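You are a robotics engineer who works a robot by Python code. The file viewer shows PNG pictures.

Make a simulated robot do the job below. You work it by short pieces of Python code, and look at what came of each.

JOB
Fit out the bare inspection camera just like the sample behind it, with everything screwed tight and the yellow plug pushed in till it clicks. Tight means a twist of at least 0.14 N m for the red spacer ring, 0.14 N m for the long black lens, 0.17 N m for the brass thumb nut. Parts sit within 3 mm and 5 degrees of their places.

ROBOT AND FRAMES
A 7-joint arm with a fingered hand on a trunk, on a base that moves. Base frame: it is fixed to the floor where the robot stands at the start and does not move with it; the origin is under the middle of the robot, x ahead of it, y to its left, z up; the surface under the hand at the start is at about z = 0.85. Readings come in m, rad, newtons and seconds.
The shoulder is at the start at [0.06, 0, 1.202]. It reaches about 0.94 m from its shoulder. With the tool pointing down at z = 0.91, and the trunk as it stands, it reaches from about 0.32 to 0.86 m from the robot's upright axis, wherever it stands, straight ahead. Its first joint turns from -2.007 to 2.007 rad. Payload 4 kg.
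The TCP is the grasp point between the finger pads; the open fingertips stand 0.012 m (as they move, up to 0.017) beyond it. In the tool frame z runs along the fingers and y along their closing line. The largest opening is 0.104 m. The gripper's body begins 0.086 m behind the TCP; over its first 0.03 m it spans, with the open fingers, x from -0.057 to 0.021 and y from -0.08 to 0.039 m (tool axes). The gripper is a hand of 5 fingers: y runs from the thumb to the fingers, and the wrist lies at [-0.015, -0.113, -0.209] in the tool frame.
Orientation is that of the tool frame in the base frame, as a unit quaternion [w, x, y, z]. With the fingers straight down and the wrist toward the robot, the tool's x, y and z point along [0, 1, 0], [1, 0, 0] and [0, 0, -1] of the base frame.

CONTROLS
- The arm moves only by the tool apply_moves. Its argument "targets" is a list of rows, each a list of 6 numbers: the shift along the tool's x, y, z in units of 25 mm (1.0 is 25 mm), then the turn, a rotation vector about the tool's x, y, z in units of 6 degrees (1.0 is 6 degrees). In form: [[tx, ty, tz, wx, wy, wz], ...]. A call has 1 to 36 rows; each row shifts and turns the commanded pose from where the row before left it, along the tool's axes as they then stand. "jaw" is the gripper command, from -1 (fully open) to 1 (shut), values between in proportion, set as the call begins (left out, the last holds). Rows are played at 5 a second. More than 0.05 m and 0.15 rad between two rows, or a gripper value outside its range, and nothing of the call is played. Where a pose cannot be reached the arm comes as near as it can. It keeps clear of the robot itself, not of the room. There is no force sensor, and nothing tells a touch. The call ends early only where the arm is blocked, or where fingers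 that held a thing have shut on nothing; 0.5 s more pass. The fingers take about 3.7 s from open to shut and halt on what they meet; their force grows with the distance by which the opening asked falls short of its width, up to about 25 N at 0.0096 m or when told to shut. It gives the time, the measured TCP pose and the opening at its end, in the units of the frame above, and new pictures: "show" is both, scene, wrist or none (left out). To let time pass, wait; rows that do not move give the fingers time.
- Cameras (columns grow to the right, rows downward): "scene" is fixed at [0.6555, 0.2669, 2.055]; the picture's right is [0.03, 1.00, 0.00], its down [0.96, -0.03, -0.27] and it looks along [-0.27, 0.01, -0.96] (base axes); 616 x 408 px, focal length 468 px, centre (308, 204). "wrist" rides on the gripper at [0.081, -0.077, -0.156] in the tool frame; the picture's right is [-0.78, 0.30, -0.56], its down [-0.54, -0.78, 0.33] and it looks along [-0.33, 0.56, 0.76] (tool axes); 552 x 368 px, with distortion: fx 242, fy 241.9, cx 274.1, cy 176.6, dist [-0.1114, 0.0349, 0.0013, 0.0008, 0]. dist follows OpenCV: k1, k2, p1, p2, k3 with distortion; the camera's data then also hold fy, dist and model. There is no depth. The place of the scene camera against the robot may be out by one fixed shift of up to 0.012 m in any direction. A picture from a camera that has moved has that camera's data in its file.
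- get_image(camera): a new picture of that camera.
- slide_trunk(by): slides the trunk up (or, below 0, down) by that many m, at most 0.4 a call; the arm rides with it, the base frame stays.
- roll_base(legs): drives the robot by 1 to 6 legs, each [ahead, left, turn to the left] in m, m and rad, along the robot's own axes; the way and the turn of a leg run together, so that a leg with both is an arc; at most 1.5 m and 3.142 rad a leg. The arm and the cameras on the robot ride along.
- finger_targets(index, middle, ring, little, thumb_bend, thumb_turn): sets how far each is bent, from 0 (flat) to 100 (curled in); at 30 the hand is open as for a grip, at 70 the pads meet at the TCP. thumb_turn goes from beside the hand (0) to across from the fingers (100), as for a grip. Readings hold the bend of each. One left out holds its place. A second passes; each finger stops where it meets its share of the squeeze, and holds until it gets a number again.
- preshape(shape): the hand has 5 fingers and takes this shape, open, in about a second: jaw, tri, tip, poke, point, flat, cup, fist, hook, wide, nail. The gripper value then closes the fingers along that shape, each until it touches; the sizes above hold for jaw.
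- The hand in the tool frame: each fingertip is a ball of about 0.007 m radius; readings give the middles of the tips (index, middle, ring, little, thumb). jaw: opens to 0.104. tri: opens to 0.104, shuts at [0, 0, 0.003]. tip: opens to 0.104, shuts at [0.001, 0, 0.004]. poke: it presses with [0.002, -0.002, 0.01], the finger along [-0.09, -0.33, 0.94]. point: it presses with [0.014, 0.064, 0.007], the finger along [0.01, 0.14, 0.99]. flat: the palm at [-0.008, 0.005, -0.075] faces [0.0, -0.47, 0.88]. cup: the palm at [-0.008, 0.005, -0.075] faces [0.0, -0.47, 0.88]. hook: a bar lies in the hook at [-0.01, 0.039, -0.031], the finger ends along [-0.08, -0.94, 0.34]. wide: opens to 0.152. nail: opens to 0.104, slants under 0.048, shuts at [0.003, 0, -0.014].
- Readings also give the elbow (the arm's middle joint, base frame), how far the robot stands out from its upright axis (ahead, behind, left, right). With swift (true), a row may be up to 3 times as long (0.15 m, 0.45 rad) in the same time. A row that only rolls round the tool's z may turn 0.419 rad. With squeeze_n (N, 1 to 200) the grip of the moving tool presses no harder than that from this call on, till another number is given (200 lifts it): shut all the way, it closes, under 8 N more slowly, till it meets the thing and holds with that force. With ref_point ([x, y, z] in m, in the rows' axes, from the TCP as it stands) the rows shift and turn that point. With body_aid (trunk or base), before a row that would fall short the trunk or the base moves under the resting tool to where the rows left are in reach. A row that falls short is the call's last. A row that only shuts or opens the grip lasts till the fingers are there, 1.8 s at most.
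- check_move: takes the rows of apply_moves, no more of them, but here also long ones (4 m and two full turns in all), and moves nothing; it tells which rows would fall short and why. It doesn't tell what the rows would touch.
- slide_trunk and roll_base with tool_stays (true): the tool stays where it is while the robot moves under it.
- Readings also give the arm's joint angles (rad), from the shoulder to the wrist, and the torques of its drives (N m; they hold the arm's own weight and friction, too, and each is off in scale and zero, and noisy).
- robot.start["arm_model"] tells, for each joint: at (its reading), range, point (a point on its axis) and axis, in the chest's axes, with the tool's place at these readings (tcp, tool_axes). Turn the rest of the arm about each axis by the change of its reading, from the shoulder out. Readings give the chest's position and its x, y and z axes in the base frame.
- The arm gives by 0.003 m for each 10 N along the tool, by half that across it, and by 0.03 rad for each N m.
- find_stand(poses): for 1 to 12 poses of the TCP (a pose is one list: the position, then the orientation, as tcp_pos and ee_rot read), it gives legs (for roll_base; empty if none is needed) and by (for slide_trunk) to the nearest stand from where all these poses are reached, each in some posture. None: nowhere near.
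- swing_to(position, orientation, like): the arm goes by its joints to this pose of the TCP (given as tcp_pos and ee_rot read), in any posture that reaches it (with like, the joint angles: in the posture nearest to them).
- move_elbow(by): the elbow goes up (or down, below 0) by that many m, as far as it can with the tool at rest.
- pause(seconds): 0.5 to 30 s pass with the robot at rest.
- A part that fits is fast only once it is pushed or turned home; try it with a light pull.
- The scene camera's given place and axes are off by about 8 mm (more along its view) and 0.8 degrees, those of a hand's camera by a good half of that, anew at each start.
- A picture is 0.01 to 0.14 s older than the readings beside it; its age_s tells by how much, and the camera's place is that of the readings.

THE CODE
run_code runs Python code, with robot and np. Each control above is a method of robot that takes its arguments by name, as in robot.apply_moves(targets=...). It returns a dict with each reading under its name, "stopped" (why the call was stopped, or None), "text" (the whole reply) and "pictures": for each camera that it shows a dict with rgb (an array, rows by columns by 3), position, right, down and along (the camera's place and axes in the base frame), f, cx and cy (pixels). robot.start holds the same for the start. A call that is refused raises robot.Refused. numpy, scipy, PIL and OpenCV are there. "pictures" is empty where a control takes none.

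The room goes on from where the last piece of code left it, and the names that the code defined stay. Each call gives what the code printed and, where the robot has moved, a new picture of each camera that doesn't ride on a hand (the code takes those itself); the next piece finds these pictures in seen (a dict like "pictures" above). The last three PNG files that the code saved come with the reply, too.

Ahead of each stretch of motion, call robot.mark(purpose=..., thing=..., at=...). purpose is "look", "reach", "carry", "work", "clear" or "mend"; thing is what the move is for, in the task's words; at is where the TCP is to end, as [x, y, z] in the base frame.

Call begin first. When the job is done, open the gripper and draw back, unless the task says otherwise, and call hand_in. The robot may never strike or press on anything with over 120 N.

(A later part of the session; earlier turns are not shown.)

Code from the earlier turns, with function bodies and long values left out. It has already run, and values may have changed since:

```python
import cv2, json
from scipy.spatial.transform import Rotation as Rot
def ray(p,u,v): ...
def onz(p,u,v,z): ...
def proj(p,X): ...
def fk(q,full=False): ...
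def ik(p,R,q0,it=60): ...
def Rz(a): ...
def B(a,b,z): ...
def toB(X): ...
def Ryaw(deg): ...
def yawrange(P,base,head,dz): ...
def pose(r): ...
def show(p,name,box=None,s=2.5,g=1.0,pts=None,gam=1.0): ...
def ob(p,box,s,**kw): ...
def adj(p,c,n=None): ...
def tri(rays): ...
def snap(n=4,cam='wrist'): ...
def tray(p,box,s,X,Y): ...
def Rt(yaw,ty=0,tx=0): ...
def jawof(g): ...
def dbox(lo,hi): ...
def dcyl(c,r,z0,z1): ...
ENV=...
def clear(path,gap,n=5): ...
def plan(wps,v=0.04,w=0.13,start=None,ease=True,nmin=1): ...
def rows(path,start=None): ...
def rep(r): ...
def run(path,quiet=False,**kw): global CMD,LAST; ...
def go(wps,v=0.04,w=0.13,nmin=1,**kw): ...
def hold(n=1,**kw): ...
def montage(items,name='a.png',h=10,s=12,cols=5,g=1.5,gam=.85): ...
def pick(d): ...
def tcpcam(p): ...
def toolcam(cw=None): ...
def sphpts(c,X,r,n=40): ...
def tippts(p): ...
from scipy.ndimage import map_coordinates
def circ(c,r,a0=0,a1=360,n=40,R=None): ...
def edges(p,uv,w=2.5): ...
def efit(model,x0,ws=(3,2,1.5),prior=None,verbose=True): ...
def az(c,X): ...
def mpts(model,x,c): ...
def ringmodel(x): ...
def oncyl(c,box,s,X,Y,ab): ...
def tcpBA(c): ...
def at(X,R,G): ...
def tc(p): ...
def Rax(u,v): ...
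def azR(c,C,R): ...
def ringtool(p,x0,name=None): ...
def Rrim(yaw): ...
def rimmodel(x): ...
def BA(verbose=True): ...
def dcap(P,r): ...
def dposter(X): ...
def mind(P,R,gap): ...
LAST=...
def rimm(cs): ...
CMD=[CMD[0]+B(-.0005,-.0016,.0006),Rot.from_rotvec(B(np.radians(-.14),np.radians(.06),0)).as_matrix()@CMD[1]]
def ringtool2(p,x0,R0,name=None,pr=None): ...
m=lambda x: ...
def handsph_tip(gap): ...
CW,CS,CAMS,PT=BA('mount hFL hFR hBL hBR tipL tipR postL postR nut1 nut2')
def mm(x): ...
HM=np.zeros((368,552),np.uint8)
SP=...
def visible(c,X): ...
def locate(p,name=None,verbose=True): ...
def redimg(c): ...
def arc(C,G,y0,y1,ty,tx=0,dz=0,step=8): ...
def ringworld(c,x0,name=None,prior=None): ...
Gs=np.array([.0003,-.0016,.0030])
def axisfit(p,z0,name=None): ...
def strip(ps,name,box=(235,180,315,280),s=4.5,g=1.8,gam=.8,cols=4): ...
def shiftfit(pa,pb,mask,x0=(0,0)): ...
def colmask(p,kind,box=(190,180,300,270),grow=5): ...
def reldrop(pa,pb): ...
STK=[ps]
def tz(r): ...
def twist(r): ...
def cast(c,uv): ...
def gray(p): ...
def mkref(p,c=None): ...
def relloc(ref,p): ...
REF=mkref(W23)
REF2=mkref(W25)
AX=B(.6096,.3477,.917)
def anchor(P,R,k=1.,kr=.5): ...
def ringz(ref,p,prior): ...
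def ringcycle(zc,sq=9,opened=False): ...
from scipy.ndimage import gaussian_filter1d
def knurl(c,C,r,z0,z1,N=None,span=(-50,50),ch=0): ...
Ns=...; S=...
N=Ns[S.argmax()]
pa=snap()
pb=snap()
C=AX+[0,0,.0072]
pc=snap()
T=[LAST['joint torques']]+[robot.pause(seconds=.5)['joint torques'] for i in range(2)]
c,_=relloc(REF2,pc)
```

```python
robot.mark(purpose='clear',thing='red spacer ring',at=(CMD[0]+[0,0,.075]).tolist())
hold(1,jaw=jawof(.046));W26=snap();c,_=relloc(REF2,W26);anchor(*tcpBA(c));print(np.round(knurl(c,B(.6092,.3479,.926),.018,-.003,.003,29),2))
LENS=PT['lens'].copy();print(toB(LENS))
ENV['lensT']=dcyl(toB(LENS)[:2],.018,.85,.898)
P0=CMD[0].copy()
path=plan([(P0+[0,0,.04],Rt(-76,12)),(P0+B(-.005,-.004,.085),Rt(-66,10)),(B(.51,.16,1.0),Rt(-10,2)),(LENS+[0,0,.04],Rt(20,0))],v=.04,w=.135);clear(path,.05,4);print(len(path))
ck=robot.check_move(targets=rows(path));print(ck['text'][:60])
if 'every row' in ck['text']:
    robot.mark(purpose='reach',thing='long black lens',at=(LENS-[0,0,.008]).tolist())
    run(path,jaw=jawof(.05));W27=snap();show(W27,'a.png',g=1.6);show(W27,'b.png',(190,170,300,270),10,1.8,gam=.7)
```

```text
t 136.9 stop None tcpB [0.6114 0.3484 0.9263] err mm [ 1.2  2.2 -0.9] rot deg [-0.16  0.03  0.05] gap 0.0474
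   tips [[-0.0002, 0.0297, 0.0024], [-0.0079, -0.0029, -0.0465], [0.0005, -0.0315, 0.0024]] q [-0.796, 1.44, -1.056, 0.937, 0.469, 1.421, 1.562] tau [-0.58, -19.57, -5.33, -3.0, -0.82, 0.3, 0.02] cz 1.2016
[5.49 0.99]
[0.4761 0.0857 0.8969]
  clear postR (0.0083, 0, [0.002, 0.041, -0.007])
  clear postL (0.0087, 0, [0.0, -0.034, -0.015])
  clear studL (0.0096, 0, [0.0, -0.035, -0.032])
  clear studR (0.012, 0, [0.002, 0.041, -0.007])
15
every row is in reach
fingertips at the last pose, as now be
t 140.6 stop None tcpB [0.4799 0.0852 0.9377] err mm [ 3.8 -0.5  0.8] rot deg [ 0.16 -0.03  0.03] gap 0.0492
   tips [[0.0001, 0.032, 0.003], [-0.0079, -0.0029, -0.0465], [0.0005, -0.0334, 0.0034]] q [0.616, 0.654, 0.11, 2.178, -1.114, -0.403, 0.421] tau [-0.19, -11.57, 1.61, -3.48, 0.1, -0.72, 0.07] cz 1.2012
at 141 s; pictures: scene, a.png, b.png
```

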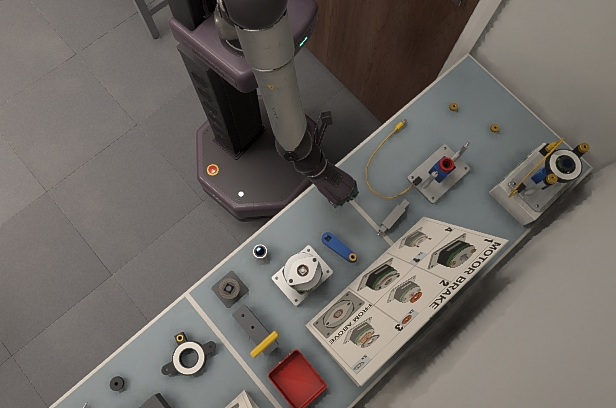

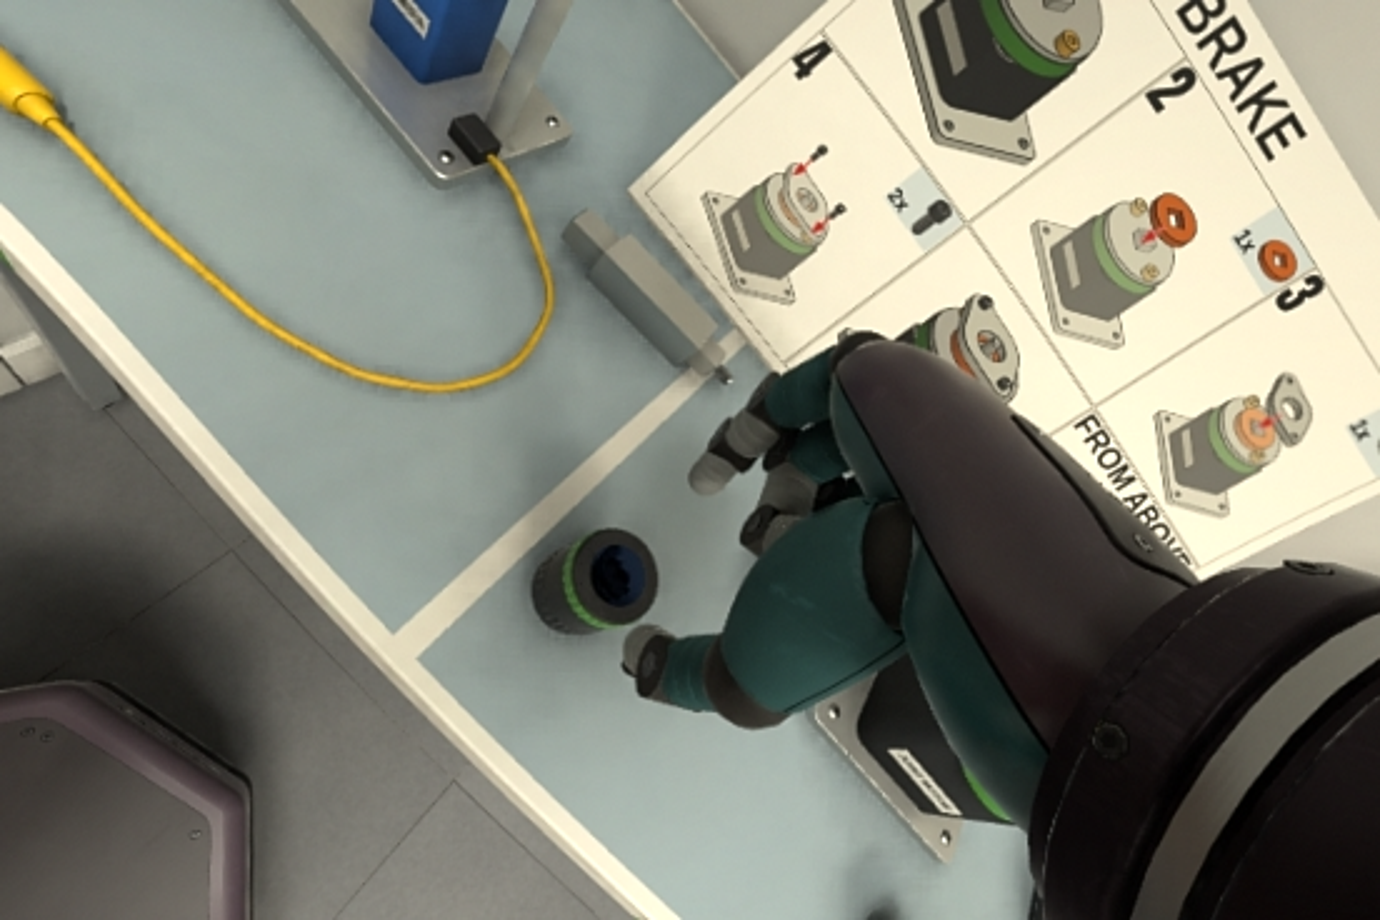

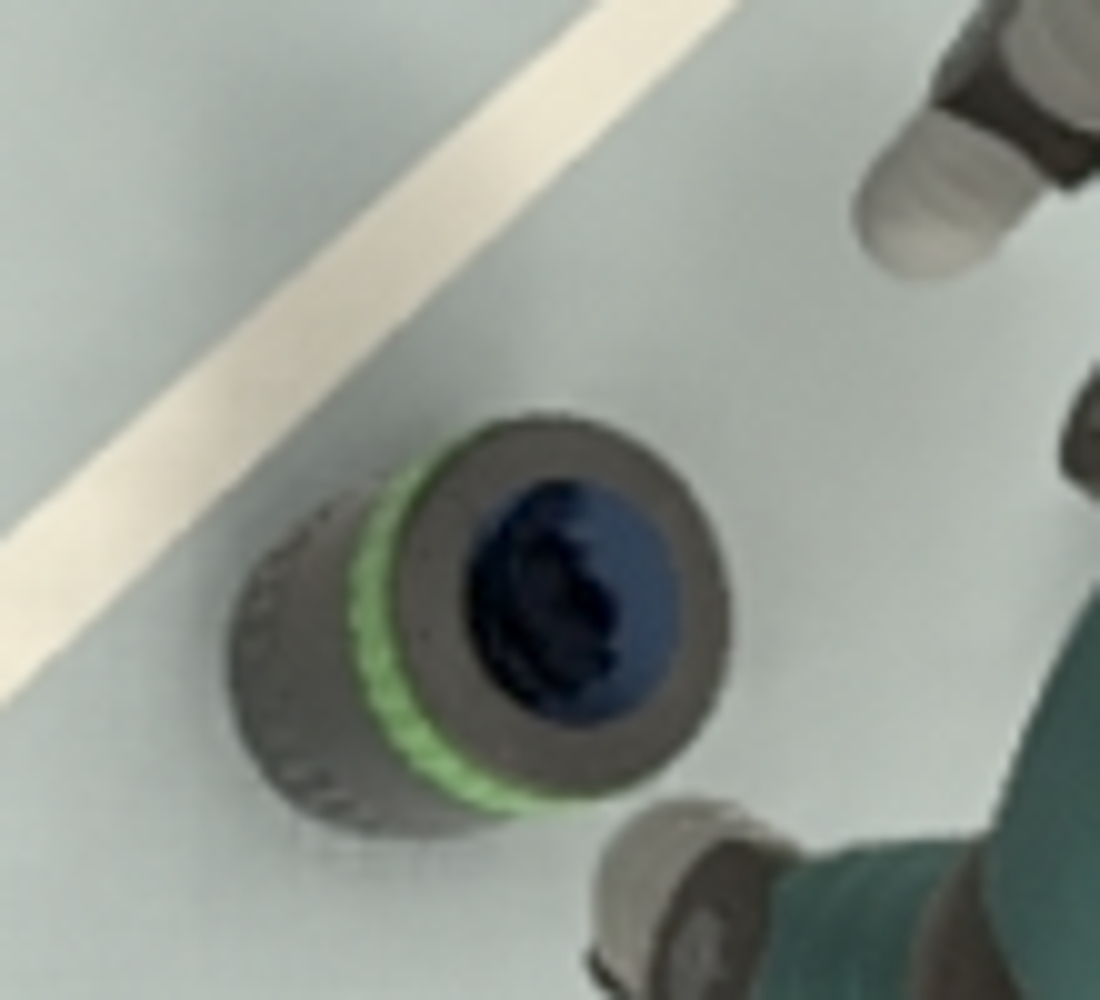

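```python
c27,P,R=locate(W27);anchor(P,R)
g0=toB(onz(c27,190+57.5-.5,170+60.3-.5,.8975));print(g0)
def lensm(cs):
    def m(x):
        C=B(*x[:3]);out=[]
        for c in cs:
            a=az(c,C);out+=[(c,circ(C,x[3],a+95,a+265,30)),(c,circ(C,x[4]))]
        return out
    return m
xl=efit(lensm([c27]),[g0[0],g0[1],.8975,.017,.011],prior=[1,1,1e-5,1,1])
LENS=B(*xl[:3]);Rg=Rt(20,0);Gt=np.array([0,-.0016,.0035])
go([at(LENS+[0,0,.015],Rg,Gt),at(LENS-[0,0,.009],Rg,Gt)],v=.014)
W28=snap();c28,P,R=locate(W28)
m=lensm([c28]);xl2=efit(m,xl,prior=[1,1,1e-5,1,1]);show(W28,'a.png',(220,170,320,280),9,1.8,pts=np.vstack([mpts(m,xl2,c28),tippts(W28)]),gam=.7)
print('top in tool',R.T@(B(*xl2[:3])-P)*1000)
```

```text
located by ['hFR', 'hBR'] off cmd mm [ 2.1 -1.8  1.7] [ 0.15 -0.11  0.03]
[0.4765 0.0852 0.8975]
fit [0.4764 0.0853 0.8975 0.0174 0.0114] rms 0.32 75
t 142.7 stop None tcpB [0.4786 0.0864 0.89  ] err mm [ 0.6  0.6 -2. ] rot deg [0.09 0.07 0.03] gap 0.0492
   tips [[0.0001, 0.032, 0.003], [-0.0079, -0.0029, -0.0465], [0.0005, -0.0334, 0.0034]] q [0.538, 0.808, 0.028, 2.147, -0.92, -0.504, 0.23] tau [-0.98, -12.9, 1.05, -2.64, 0.21, -0.95, -0.02] cz 1.2012
   located by ['hFR', 'hBR'] off cmd mm [-0.3 -0.5 -1.2] [ 0.13 -0.05 -0.03]
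fit [0.4765 0.0855 0.8975 0.0175 0.0113] rms 0.38 75
top in tool [ 0.6059 -1.0251 -6.6723]
at 143 s; pictures: scene, a.png
```

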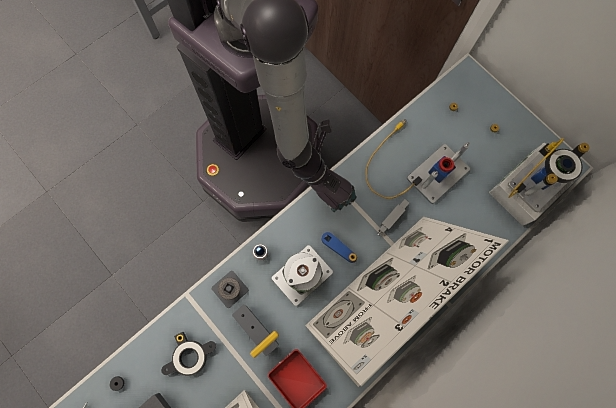

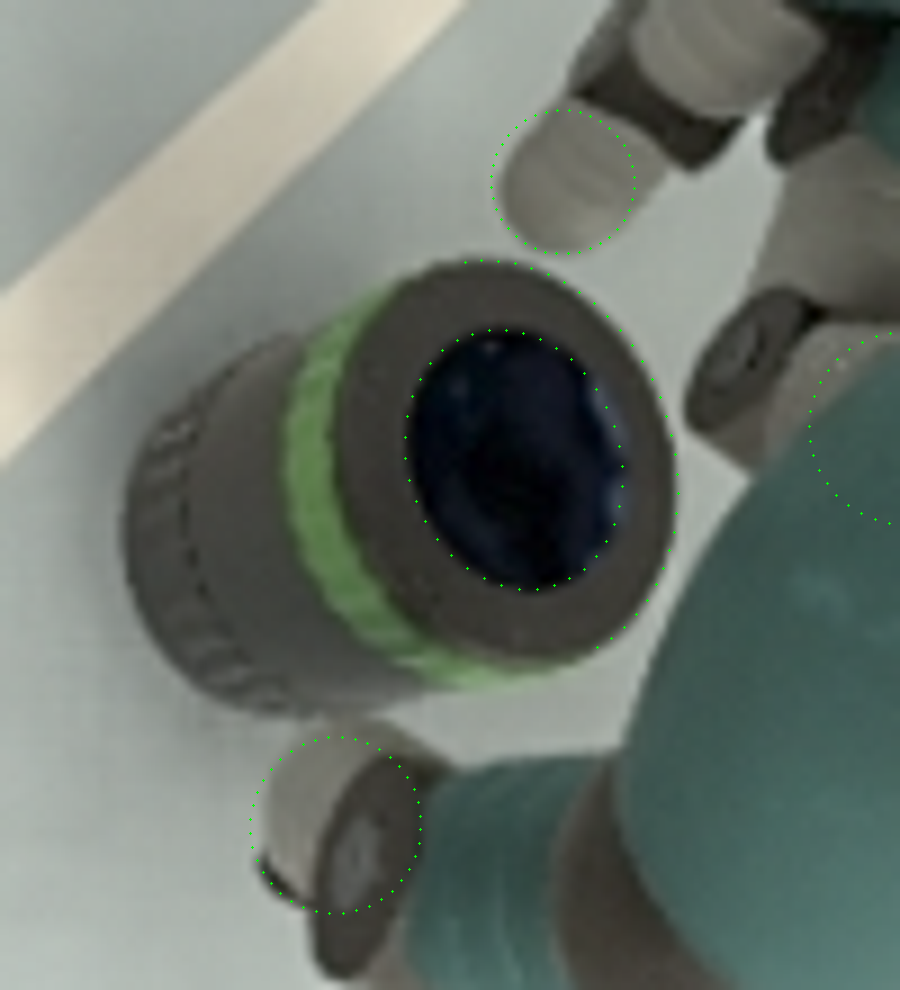

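```python
C=B(*xl2[:3]);a=az(c28,C)
xb=efit(lambda x:[(c28,circ(C-[0,0,x[0]],x[1],a-75,a+70))],[.038,.0178]);LB=xb
def lenstool(p,x0,name=None,prior=None):
    c=tc(p)
    def m(x):
        R=Rax(*x[3:5]);C=x[:3];a=azR(c,C,R)
        return [(c,circ(C,.0175,a+110,a+250,30,R)),(c,circ(C,.0113,R=R)),(c,circ(C+R[:,2]*LB[0],LB[1],a-45,a+70,30,R))]
    x=efit(m,x0,verbose=False,prior=prior)
    if name: show(p,name,(210,170,320,280),9,1.8,pts=mpts(m,x,c),gam=.7)
    print('   lens top mm',(x[:3]*1000).round(1),'axis deg',np.degrees(x[3:]).round(1));return x
l28=lenstool(W28,[.0006,-.001,-.0067,0,0]);anchor(P,R,.7)
hold(1,jaw=1,squeeze_n=5);l29=lenstool(snap(),l28)
robot.mark(purpose='carry',thing='long black lens',at=(AX+[0,0,.054]).tolist())
go([(CMD[0]+[0,0,.012],CMD[1])],v=.008);l30=lenstool(snap(),l29,'a.png')
ENV.pop('lensT')
Gl=l30[:3].copy()
path=plan([at(B(.49,.12,1.0),Rt(35,0),Gl),at(B(.55,.30,1.035),Rt(100,0),Gl),at(B(.6,.345,1.03),Rt(135,0),Gl),at(AX+[0,0,.088],Rt(150,0),Gl)],v=.03,w=.12);clear(path,.034,4);print(len(path))
print(robot.check_move(targets=rows(path))['text'][:300])
pp=arc(AX+[0,0,.058],Gl,150,-80,0,step=20);clear(pp,.044,5)
print(robot.check_move(targets=rows(path[::-3][::-1]+pp))['text'][:300])
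```

```text
fit [0.0433 0.0175] rms 0.25 40
   lens top mm [ 0.3 -0.7 -6.1] axis deg [0.5 0. ]
t 144.8 stop None tcpB [0.4786 0.0864 0.8902] err mm [ 0.9  0.9 -1. ] rot deg [ 0.1  -0.    0.04] gap 0.0311
   tips [[0.0001, 0.0205, 0.0039], [-0.0077, -0.0034, -0.0535], [0.0005, -0.026, 0.0035]] q [0.538, 0.808, 0.028, 2.147, -0.92, -0.504, 0.229] tau [-0.91, -12.84, 1.36, -2.53, 0.2, -0.93, -0.03] cz 1.2012
   lens top mm [ 0.5 -0.9 -6.2] axis deg [ 0.8 -0.1]
t 146.0 stop None tcpB [0.478  0.0861 0.9009] err mm [ 0.3  0.6 -2.3] rot deg [ 0.1  -0.    0.04] gap 0.0314
   tips [[0.0001, 0.0205, 0.0039], [-0.0078, -0.0016, -0.0567], [0.0005, -0.026, 0.0035]] q [0.55, 0.77, 0.042, 2.161, -0.948, -0.483, 0.258] tau [-0.15, -13.88, 1.37, -2.65, 0.04, -0.96, 0.03] cz 1.2012
   lens top mm [ 0.5 -0.8 -5.9] axis deg [ 0.6 -0.3]
  clear studL (0.0434, 20, [-0.029, 0.025, -0.026])
  clear studR (0.0442, 20, [0.0, -0.024, 0.004])
  clear postL (0.0485, 20, [0.0, 0.024, 0.004])
  clear postR (0.0485, 20, [0.0, -0.024, 0.004])
21
every row is in reach
fingertips at the last pose, as now bent (base frame): [[0.224, 0.654, 0.993], [0.245, 0.666, 1.054], [0.246, 0.684, 1.061], [0.244, 0.696, 1.066], [0.27, 0.662, 0.994]]
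  clear studL (0.008, 3, [0.003, 0.039, -0.012])
  clear studR (0.01, 12, [0.003, 0.039, -0.012])
  clear postL (0.0119, 3, [0.002, 0.036, -0.005])
  clear postR (0.0125, 12, [0.002, 0.036, -0.005])
  clear body (0.0471, 10, [0.0, -0.029, 0.004])
every row is in reach
fingertips at the last pose, as now bent (base frame): [[0.261, 0.643, 0.963], [0.238, 0.652, 1.024], [0.224, 0.642, 1.031], [0.217, 0.633, 1.036], [0.225, 0.674, 0.964]]
at 146 s; pictures: scene, a.png
```

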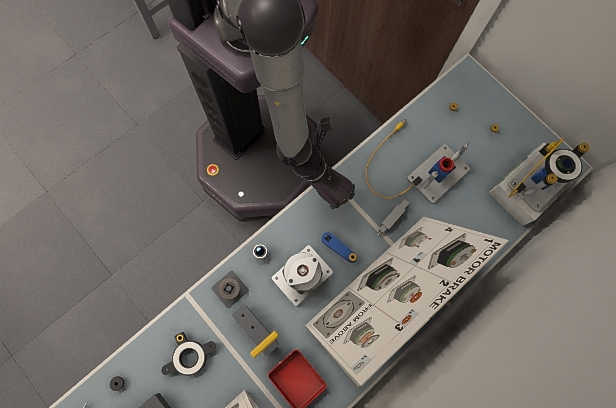

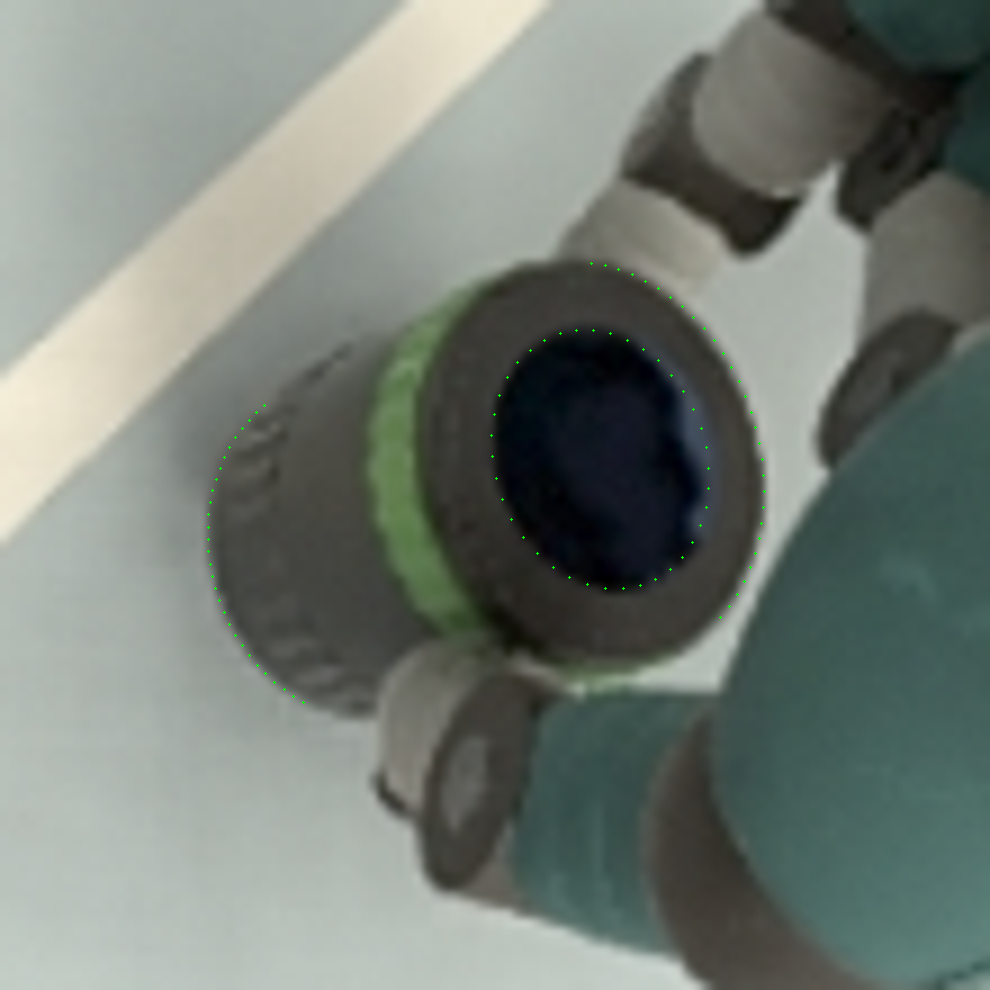

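```python
run(path);W31=snap();c31,P,R=locate(W31,'a.png');l31=lenstool(W31,l30,'b.png')
ax=R@Rax(*l31[3:])[:,2];print('top',toB(P+R@l31[:3]),'bottom',toB(P+R@l31[:3]+ax*.0475))
```

```text
t 151.2 stop None tcpB [0.6077 0.3521 0.9963] err mm [-1.4  3.5 -2.8] rot deg [-0.15  0.21 -0.04] gap 0.0314
   tips [[0.0001, 0.0205, 0.0039], [-0.0078, -0.0016, -0.0567], [0.0005, -0.026, 0.0035]] q [-0.157, 1.199, -0.152, 0.737, -2.583, -1.719, 0.672] tau [0.0, -20.99, 0.33, -7.72, 0.57, -0.87, 0.0] cz 1.2019
   located by ['hFR', 'hBR'] off cmd mm [-0.9  1.8 -2.7] [-0.26  0.17  0.01]
   lens top mm [ 0.8 -1.1 -6.5] axis deg [ 0.4 -0. ]
top [0.6087 0.3491 1.0028] bottom [0.6089 0.3488 0.9553]
at 151 s; pictures: scene, a.png, b.png
```

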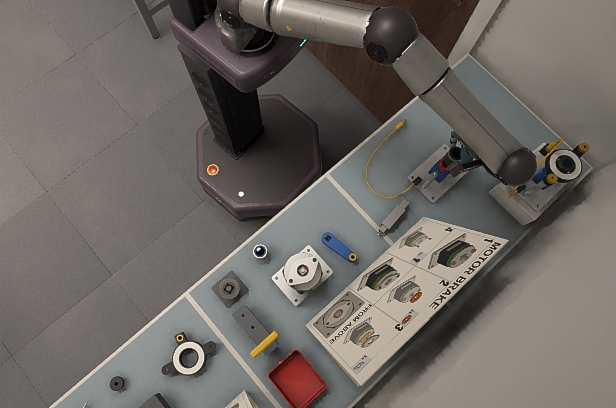

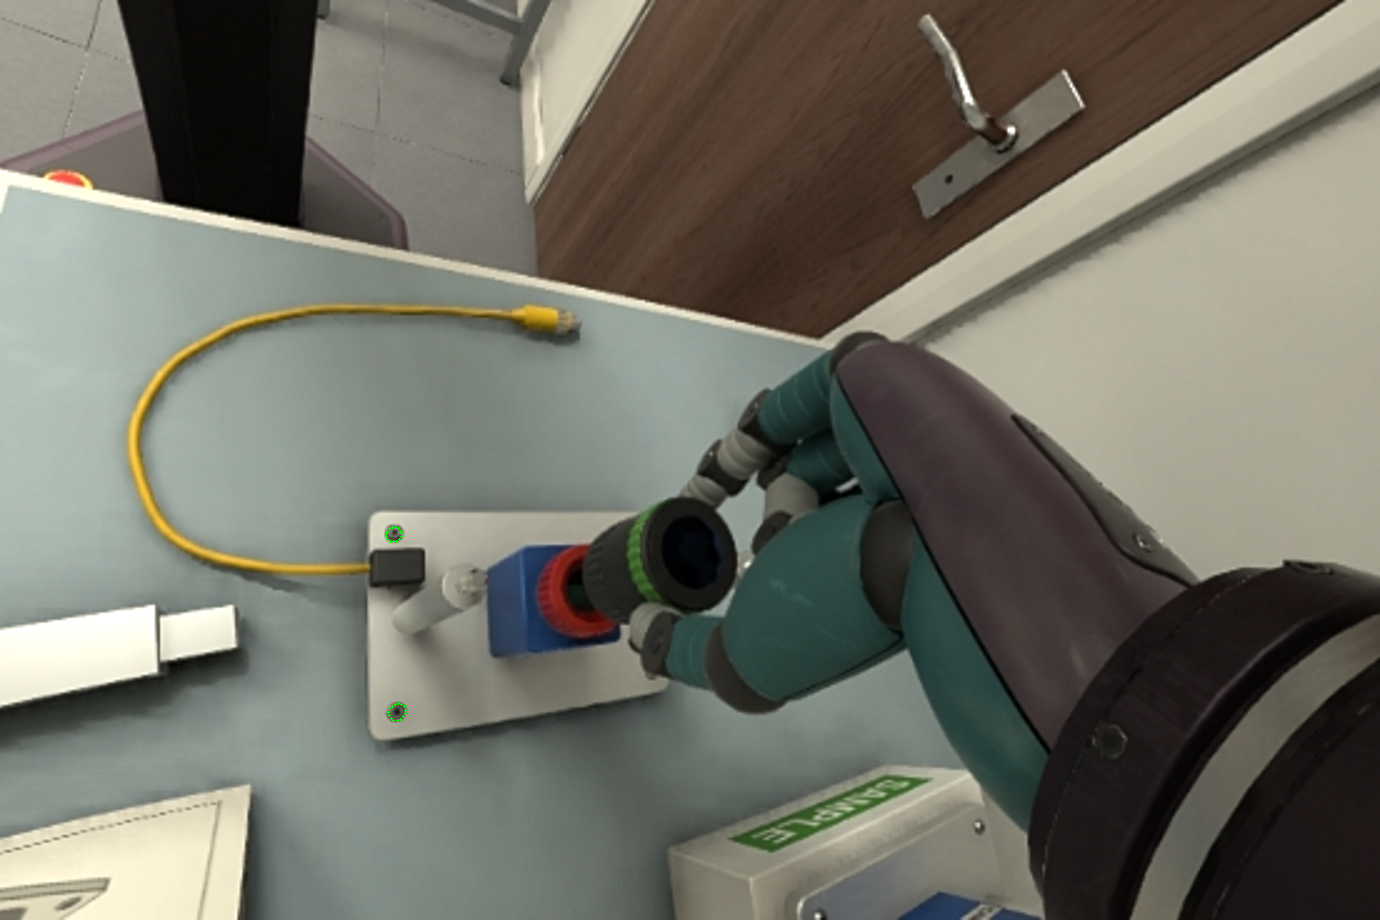

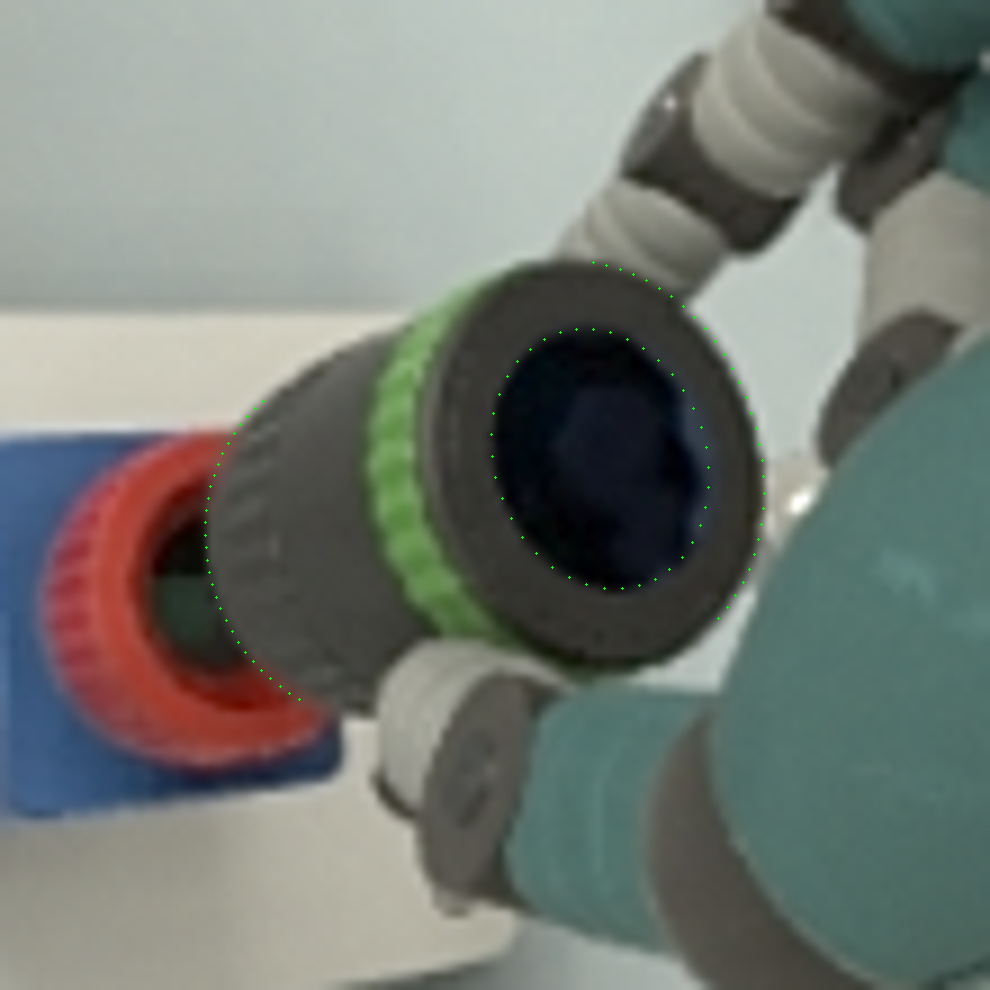

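```python
cr=redimg(c31)
def m(x):
    C=B(x[0],x[1],.9305);a=az(c31,C);return [(c31,circ(C,.0128,a-60,a+90)),(cr,circ(C-[0,0,.0127],.0179,a-70,a+70))]
xr=efit(m,[.6097,.3478])
off=B(xr[0],xr[1],0)-AX*[1,1,0];anchor(P-off,R,1,.7)
Gl=np.array([.0007,-.0011,-.0064]);Rl=Rt(150,0,-.3)
run([at(AX+[0,0,z-.917],Rl,Gl) for z in(.998,.990,.984,.981)])
W32=snap();c32,P,R=locate(W32);l32=lenstool(W32,l31,'a.png');ax=R@Rax(*l32[3:])[:,2];print('top',toB(P+R@l32[:3]-off),'bottom',toB(P+R@l32[:3]+ax*.0475-off))
```

```text
fit [0.6097 0.3482] rms 0.28 80
t 152.6 stop None tcpB [0.6091 0.3487 0.9759] err mm [ 0.2 -0.1  1.3] rot deg [-0.04 -0.24 -0.05] gap 0.0314
   tips [[0.0001, 0.0205, 0.0039], [-0.0078, -0.0016, -0.0567], [0.0005, -0.026, 0.0035]] q [-0.178, 1.236, -0.222, 0.738, -2.52, -1.7, 0.63] tau [-0.79, -21.52, -0.1, -7.05, 0.56, -0.72, -0.04] cz 1.2019
   located by ['hFR', 'hBR'] off cmd mm [ 0.9 -0.3  1.4] [-0.15 -0.38 -0.03]
   lens top mm [ 1.9 -2.1 -8.6] axis deg [1.2 1.6]
top [0.6107 0.3452 0.9846] bottom [0.611  0.3436 0.9371]
at 153 s; pictures: scene, a.png
```

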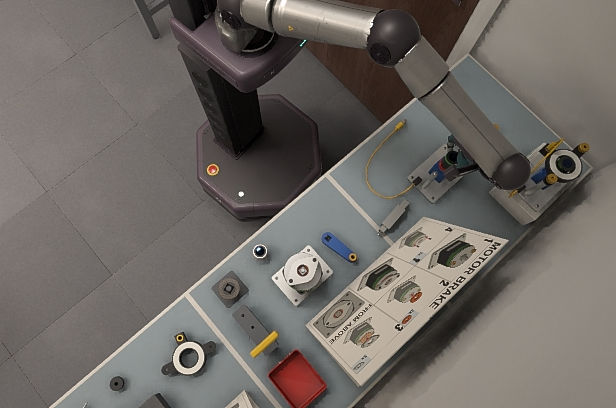

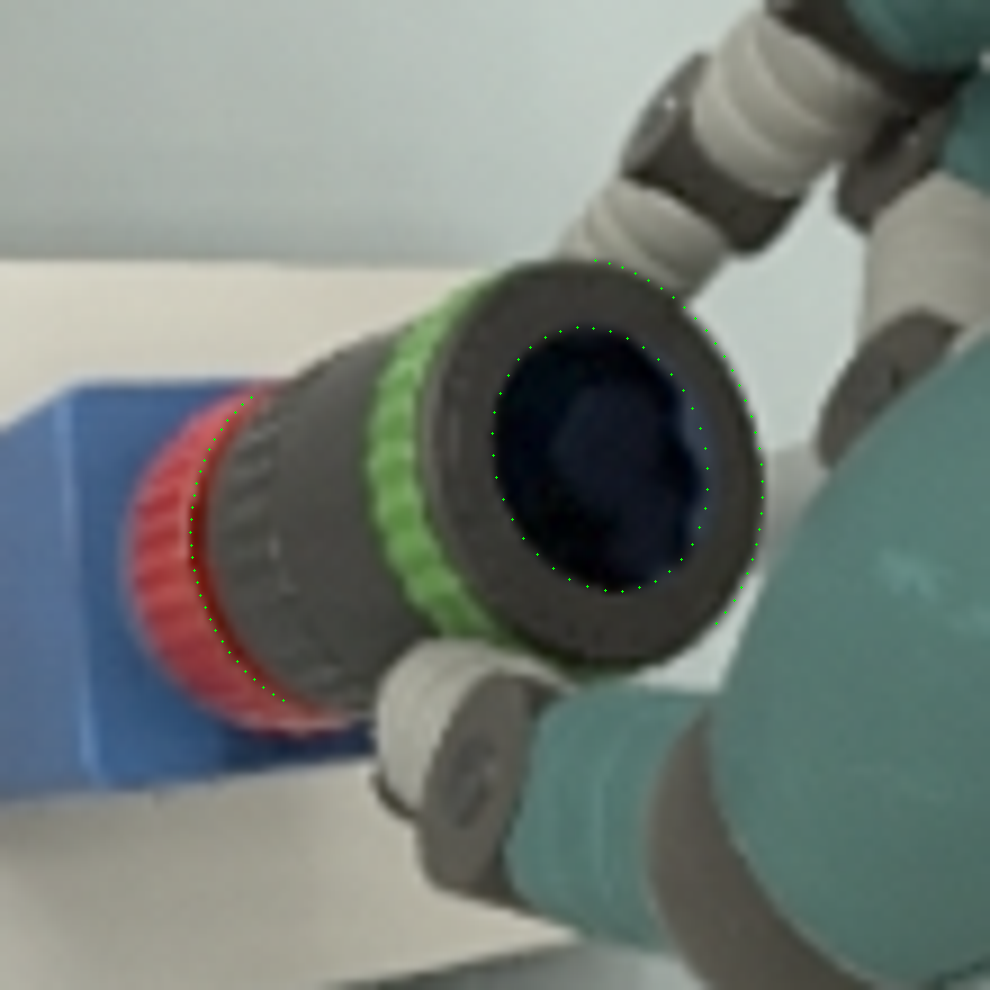

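```python
anchor(P-off,R,.8,.5)
run([at(AX+[0,0,z-.917],Rl,Gl) for z in(.980,.9775,.9752)]);W33=snap();c33,P,R=locate(W33)
def lensz(c,z0=.976,free=None):
    def m(x):
        C=B(*x[:3]);a=az(c,C);return [(c,circ(C,.0175,a+115,a+245,30)),(c,circ(C,.0113))]
    a=np.radians(az(c,AX));e=np.array([-np.sin(a),np.cos(a)])
    x=efit(lambda y:m(np.r_[toB(AX)[:2]+e*y[0],y[1]]),[0,z0],verbose=False);print('   lens side mm %.2f z %.5f'%(x[0]*1000,x[1]));return np.r_[toB(AX)[:2]+e*x[0],x[1]]
xl=lensz(c33);print('in tool',R.T@(B(*xl)-P)*1000)
strip([W32,W33],'a.png',box=(210,170,320,280),s=6,cols=2,gam=.7)
```

```text
t 153.6 stop None tcpB [0.6089 0.3515 0.97  ] err mm [-0.   2.6  1.2] rot deg [ 0.13  0.14 -0.04] gap 0.032
   tips [[-0.0006, 0.0199, 0.0031], [-0.0078, -0.0016, -0.0567], [0.0005, -0.026, 0.0035]] q [-0.176, 1.246, -0.22, 0.733, -2.517, -1.7, 0.628] tau [-0.59, -18.84, 0.06, -6.17, 0.34, -0.57, -0.01] cz 1.202
   located by ['hFR', 'hBR'] off cmd mm [-0.2  0.3  1. ] [ 0.24 -0.01  0.09]
   lens side mm -0.08 z 0.97736
in tool [ 0.8531 -1.3604 -7.5352]
at 154 s; pictures: scene, a.png
```

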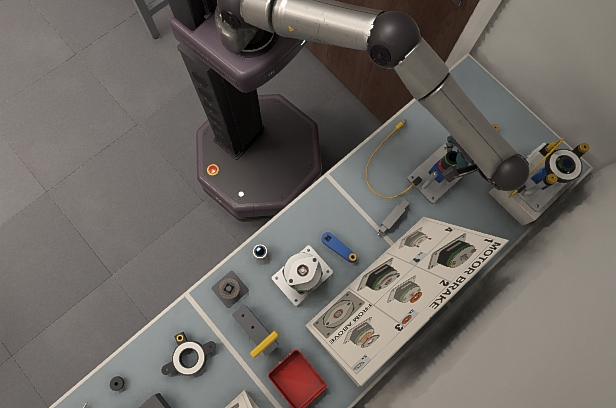

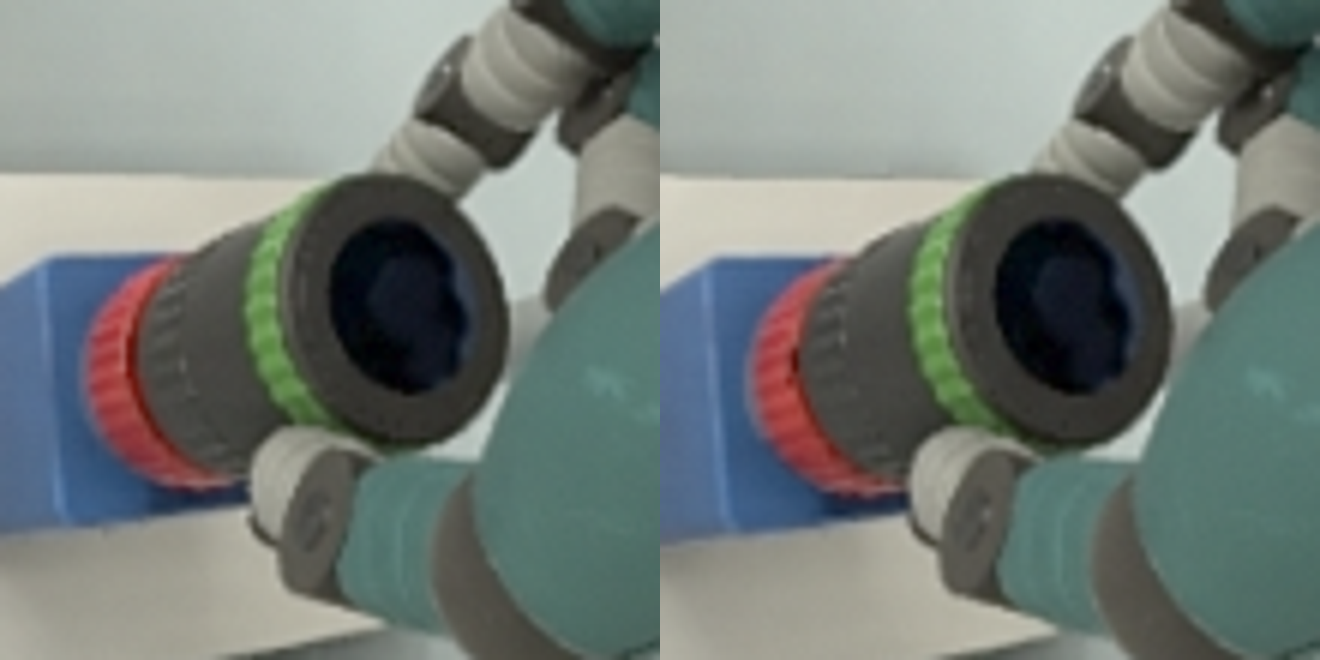

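```python
robot.mark(purpose='work',thing='long black lens',at=CMD[0].tolist())
path=arc(AX+[0,0,.0582],Gl,150,-78,0,-.3,dz=-.0003,step=8.4)
run(path[:14]);W34=snap();c,P,R=locate(W34);xl=lensz(c);print('in tool',R.T@(B(*xl)-P)*1000);l=lenstool(W34,l31)
if np.abs(np.degrees(l[3:])).max()<3.5 and not LAST['stopped']:
    run(path[14:]);W35=snap();c,P,R=locate(W35);xl=lensz(c);print('in tool',R.T@(B(*xl)-P)*1000)
    strip([W34,W35],'a.png',box=(210,170,320,280),s=6,cols=2,gam=.7)
```

```text
t 157.0 stop None tcpB [0.612  0.3497 0.9701] err mm [1.1 1.8 1.4] rot deg [0.29 0.07 0.02] gap 0.0308
   tips [[0.0002, 0.0203, 0.004], [-0.0078, -0.0016, -0.0567], [0.0012, -0.0244, 0.0029]] q [-0.293, 0.796, -0.258, 1.681, -1.662, -0.419, 1.426] tau [-1.78, -15.17, 0.42, -4.3, 0.23, -0.49, 0.15] cz 1.1999
   located by ['hFL', 'hFR', 'shFL', 'shFR', 'shBR', 'nut1', 'nut2'] off cmd mm [-1.  -0.3  2.6] [ 0.28  0.15 -0.13]
   lens side mm -0.00 z 0.97833
in tool [ 0.3182 -0.1169 -7.0266]
   lens top mm [ 0.2 -0.1 -7.1] axis deg [0.1 1.3]
t 160.8 stop None tcpB [0.6094 0.3473 0.9687] err mm [0.2 0.9 0.2] rot deg [0.07 0.12 0.15] gap 0.0309
   tips [[-0.0001, 0.0218, 0.004], [-0.0078, -0.0016, -0.0567], [0.001, -0.0253, 0.003]] q [-0.452, 1.011, -0.063, 1.199, -0.588, 1.239, 2.199] tau [-0.86, -17.44, 0.56, -6.35, -0.13, 0.3, 0.03] cz 1.2018
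   located by ['hFL', 'hBL', 'hBR'] off cmd mm [-0.9  0.8  1.2] [0.17 0.12 0.15]
   lens side mm 0.23 z 0.97760
in tool [ 1.2714 -0.3125 -7.8553]
at 161 s; pictures: scene, a.png
```

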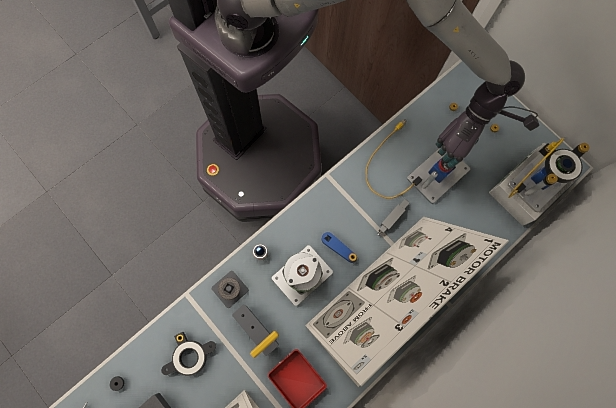

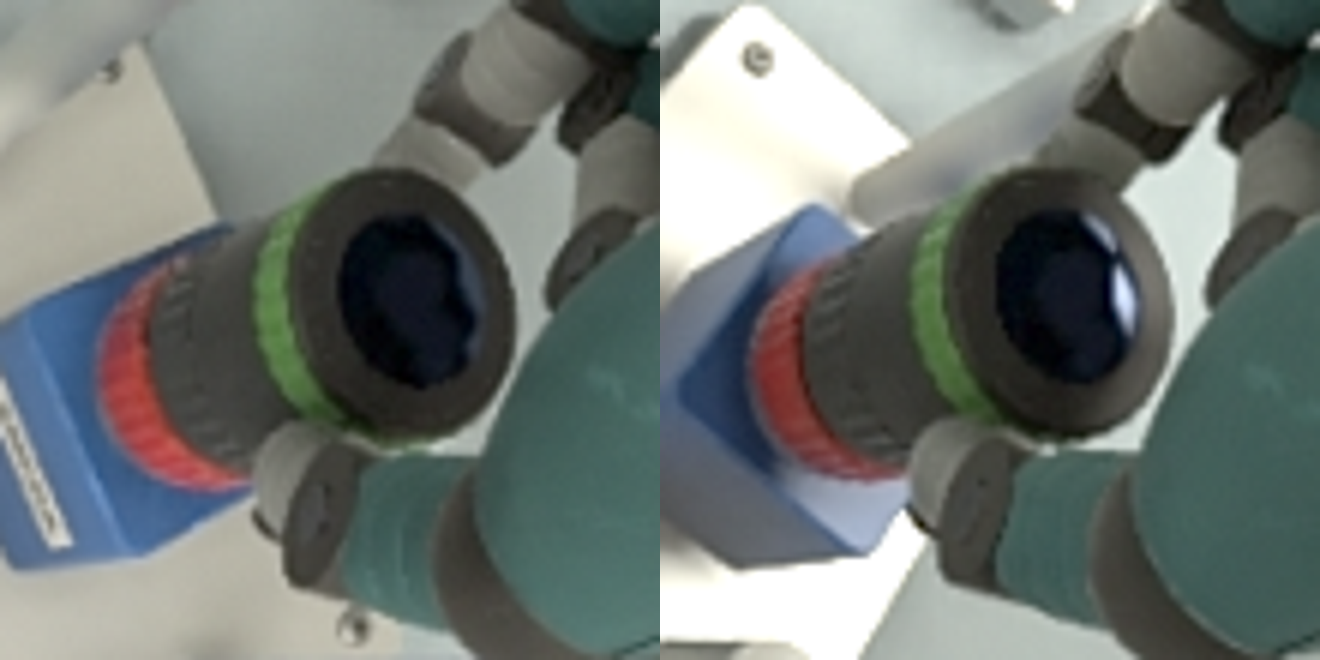

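```python
cv2.fillPoly(HM,[(np.array([(578,540),(640,500),(700,520),(660,640),(580,620)])/2.5).astype(np.int32)],1)
SP.append(dcyl(toB(AX)[:2],.018,.91,.975))
LREF=mkref(W33,c33);LREF2=mkref(W35)
LZ=[(lensz(LREF['c'])[2],lensz(LREF2['c'])[2])];LST=[]
G0=np.array([0,0,-.0065])
def lenscycle(zt,sq=9):
    C=AX+[0,0,zt-.917]
    run([at(C,Rt(-78),G0)]*3+arc(C,G0,-78,150,0,step=18),jaw=jawof(.046),quiet=True)
    if LAST['stopped']: return None
    ps=[snap(3)];c,e=relloc(LREF,ps[0]);z0=lensz(c)[2];P,R=tcpBA(c);print('   drift',(toB(P-CMD[0])*1000).round(1),e);anchor(P,R,.8,.3)
    run([at(C,Rt(150),G0)]*3,jaw=1,squeeze_n=sq,quiet=True);ps.append(snap(3))
    run(arc(C,G0,150,-78,0,step=13));ps.append(snap(3));c,e=relloc(LREF2,ps[-1]);z1=lensz(c)[2]
    LST.append(ps);LZ.append((z0,z1));return ps
ps=lenscycle(.977)
print(np.diff(np.array(LZ),axis=0)*1000);strip(ps,'a.png',box=(210,170,320,280),s=4,gam=.7)
```

```text
lens side mm -0.08 z 0.97736
   lens side mm 0.23 z 0.97760
   lens side mm -0.65 z 0.97745
   drift [-1.1 -0.6 -0.1] 0.3370234264067449
t 170.8 stop None tcpB [0.6114 0.3477 0.9693] err mm [ 1.8 -0.  -1.2] rot deg [ 0.31 -0.19 -0.11] gap 0.0291
   tips [[-0.0016, 0.0215, 0.0038], [-0.0078, -0.0032, -0.0578], [-0.0003, -0.0244, 0.0031]] q [-0.66, 1.045, -0.447, 1.201, -0.243, 1.164, 2.011] tau [0.54, -20.51, -3.71, -7.94, -1.12, 0.06, 0.24] cz 1.1961
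   lens side mm 0.33 z 0.97704
[[ 0.0878 -0.5615]]
at 171 s; pictures: scene, a.png
```

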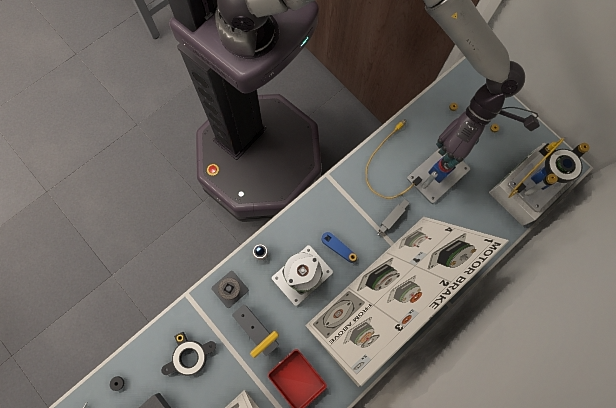

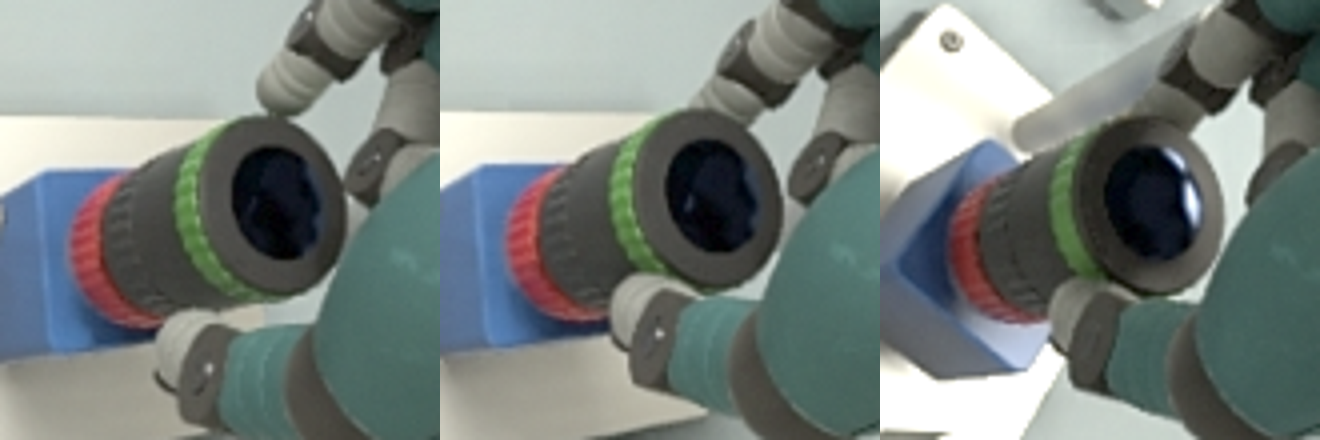

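```python
zt=.9765
for k in range(4):
    ps=lenscycle(zt);zt-=.0005
    if ps is None or LAST['stopped']: break
    d=(LZ[-2][1]-LZ[-1][1])*1000;print('drop',round(d,2),'twist',round(twist(LAST)*1000,1))
    if d<.36: break
strip([p for s in LST[-(k+1):] for p in s],'a.png',box=(210,170,320,280),s=3.5,gam=.7,cols=3)
```

```text
lens side mm -0.05 z 0.97657
   drift [ 0.9 -0.5 -0.1] 0.30966649763497855
t 181.7 stop None tcpB [0.6093 0.3486 0.9683] err mm [-0.3  0.9 -1.7] rot deg [-0.05 -0.22 -0.  ] gap 0.0288
   tips [[0.0003, 0.0221, 0.0041], [-0.0093, -0.0022, -0.0584], [-0.0001, -0.024, 0.0024]] q [-0.759, 1.1, -0.637, 1.197, -0.061, 1.154, 1.909] tau [-1.26, -19.0, -3.14, -7.11, -0.41, 0.03, 0.08] cz 1.197
   lens side mm 0.43 z 0.97655
drop 0.49 twist 0.4
   lens side mm -0.28 z 0.97627
   drift [ 0.2 -0.2 -0.1] 0.23207324308840782
t 192.1 stop None tcpB [0.6097 0.3481 0.9699] err mm [0.1 0.4 0.4] rot deg [-0.17  0.28  0.1 ] gap 0.0314
   tips [[-0.0004, 0.0223, 0.0039], [-0.0094, -0.0026, -0.0587], [-0.001, -0.023, 0.0029]] q [-0.82, 1.155, -0.778, 1.187, 0.089, 1.166, 1.817] tau [-0.6, -18.76, -4.42, -5.83, -0.58, 0.27, 0.01] cz 1.1951
   lens side mm 0.60 z 0.97638
drop 0.17 twist 0.6
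at 192 s; pictures: scene, a.png
```

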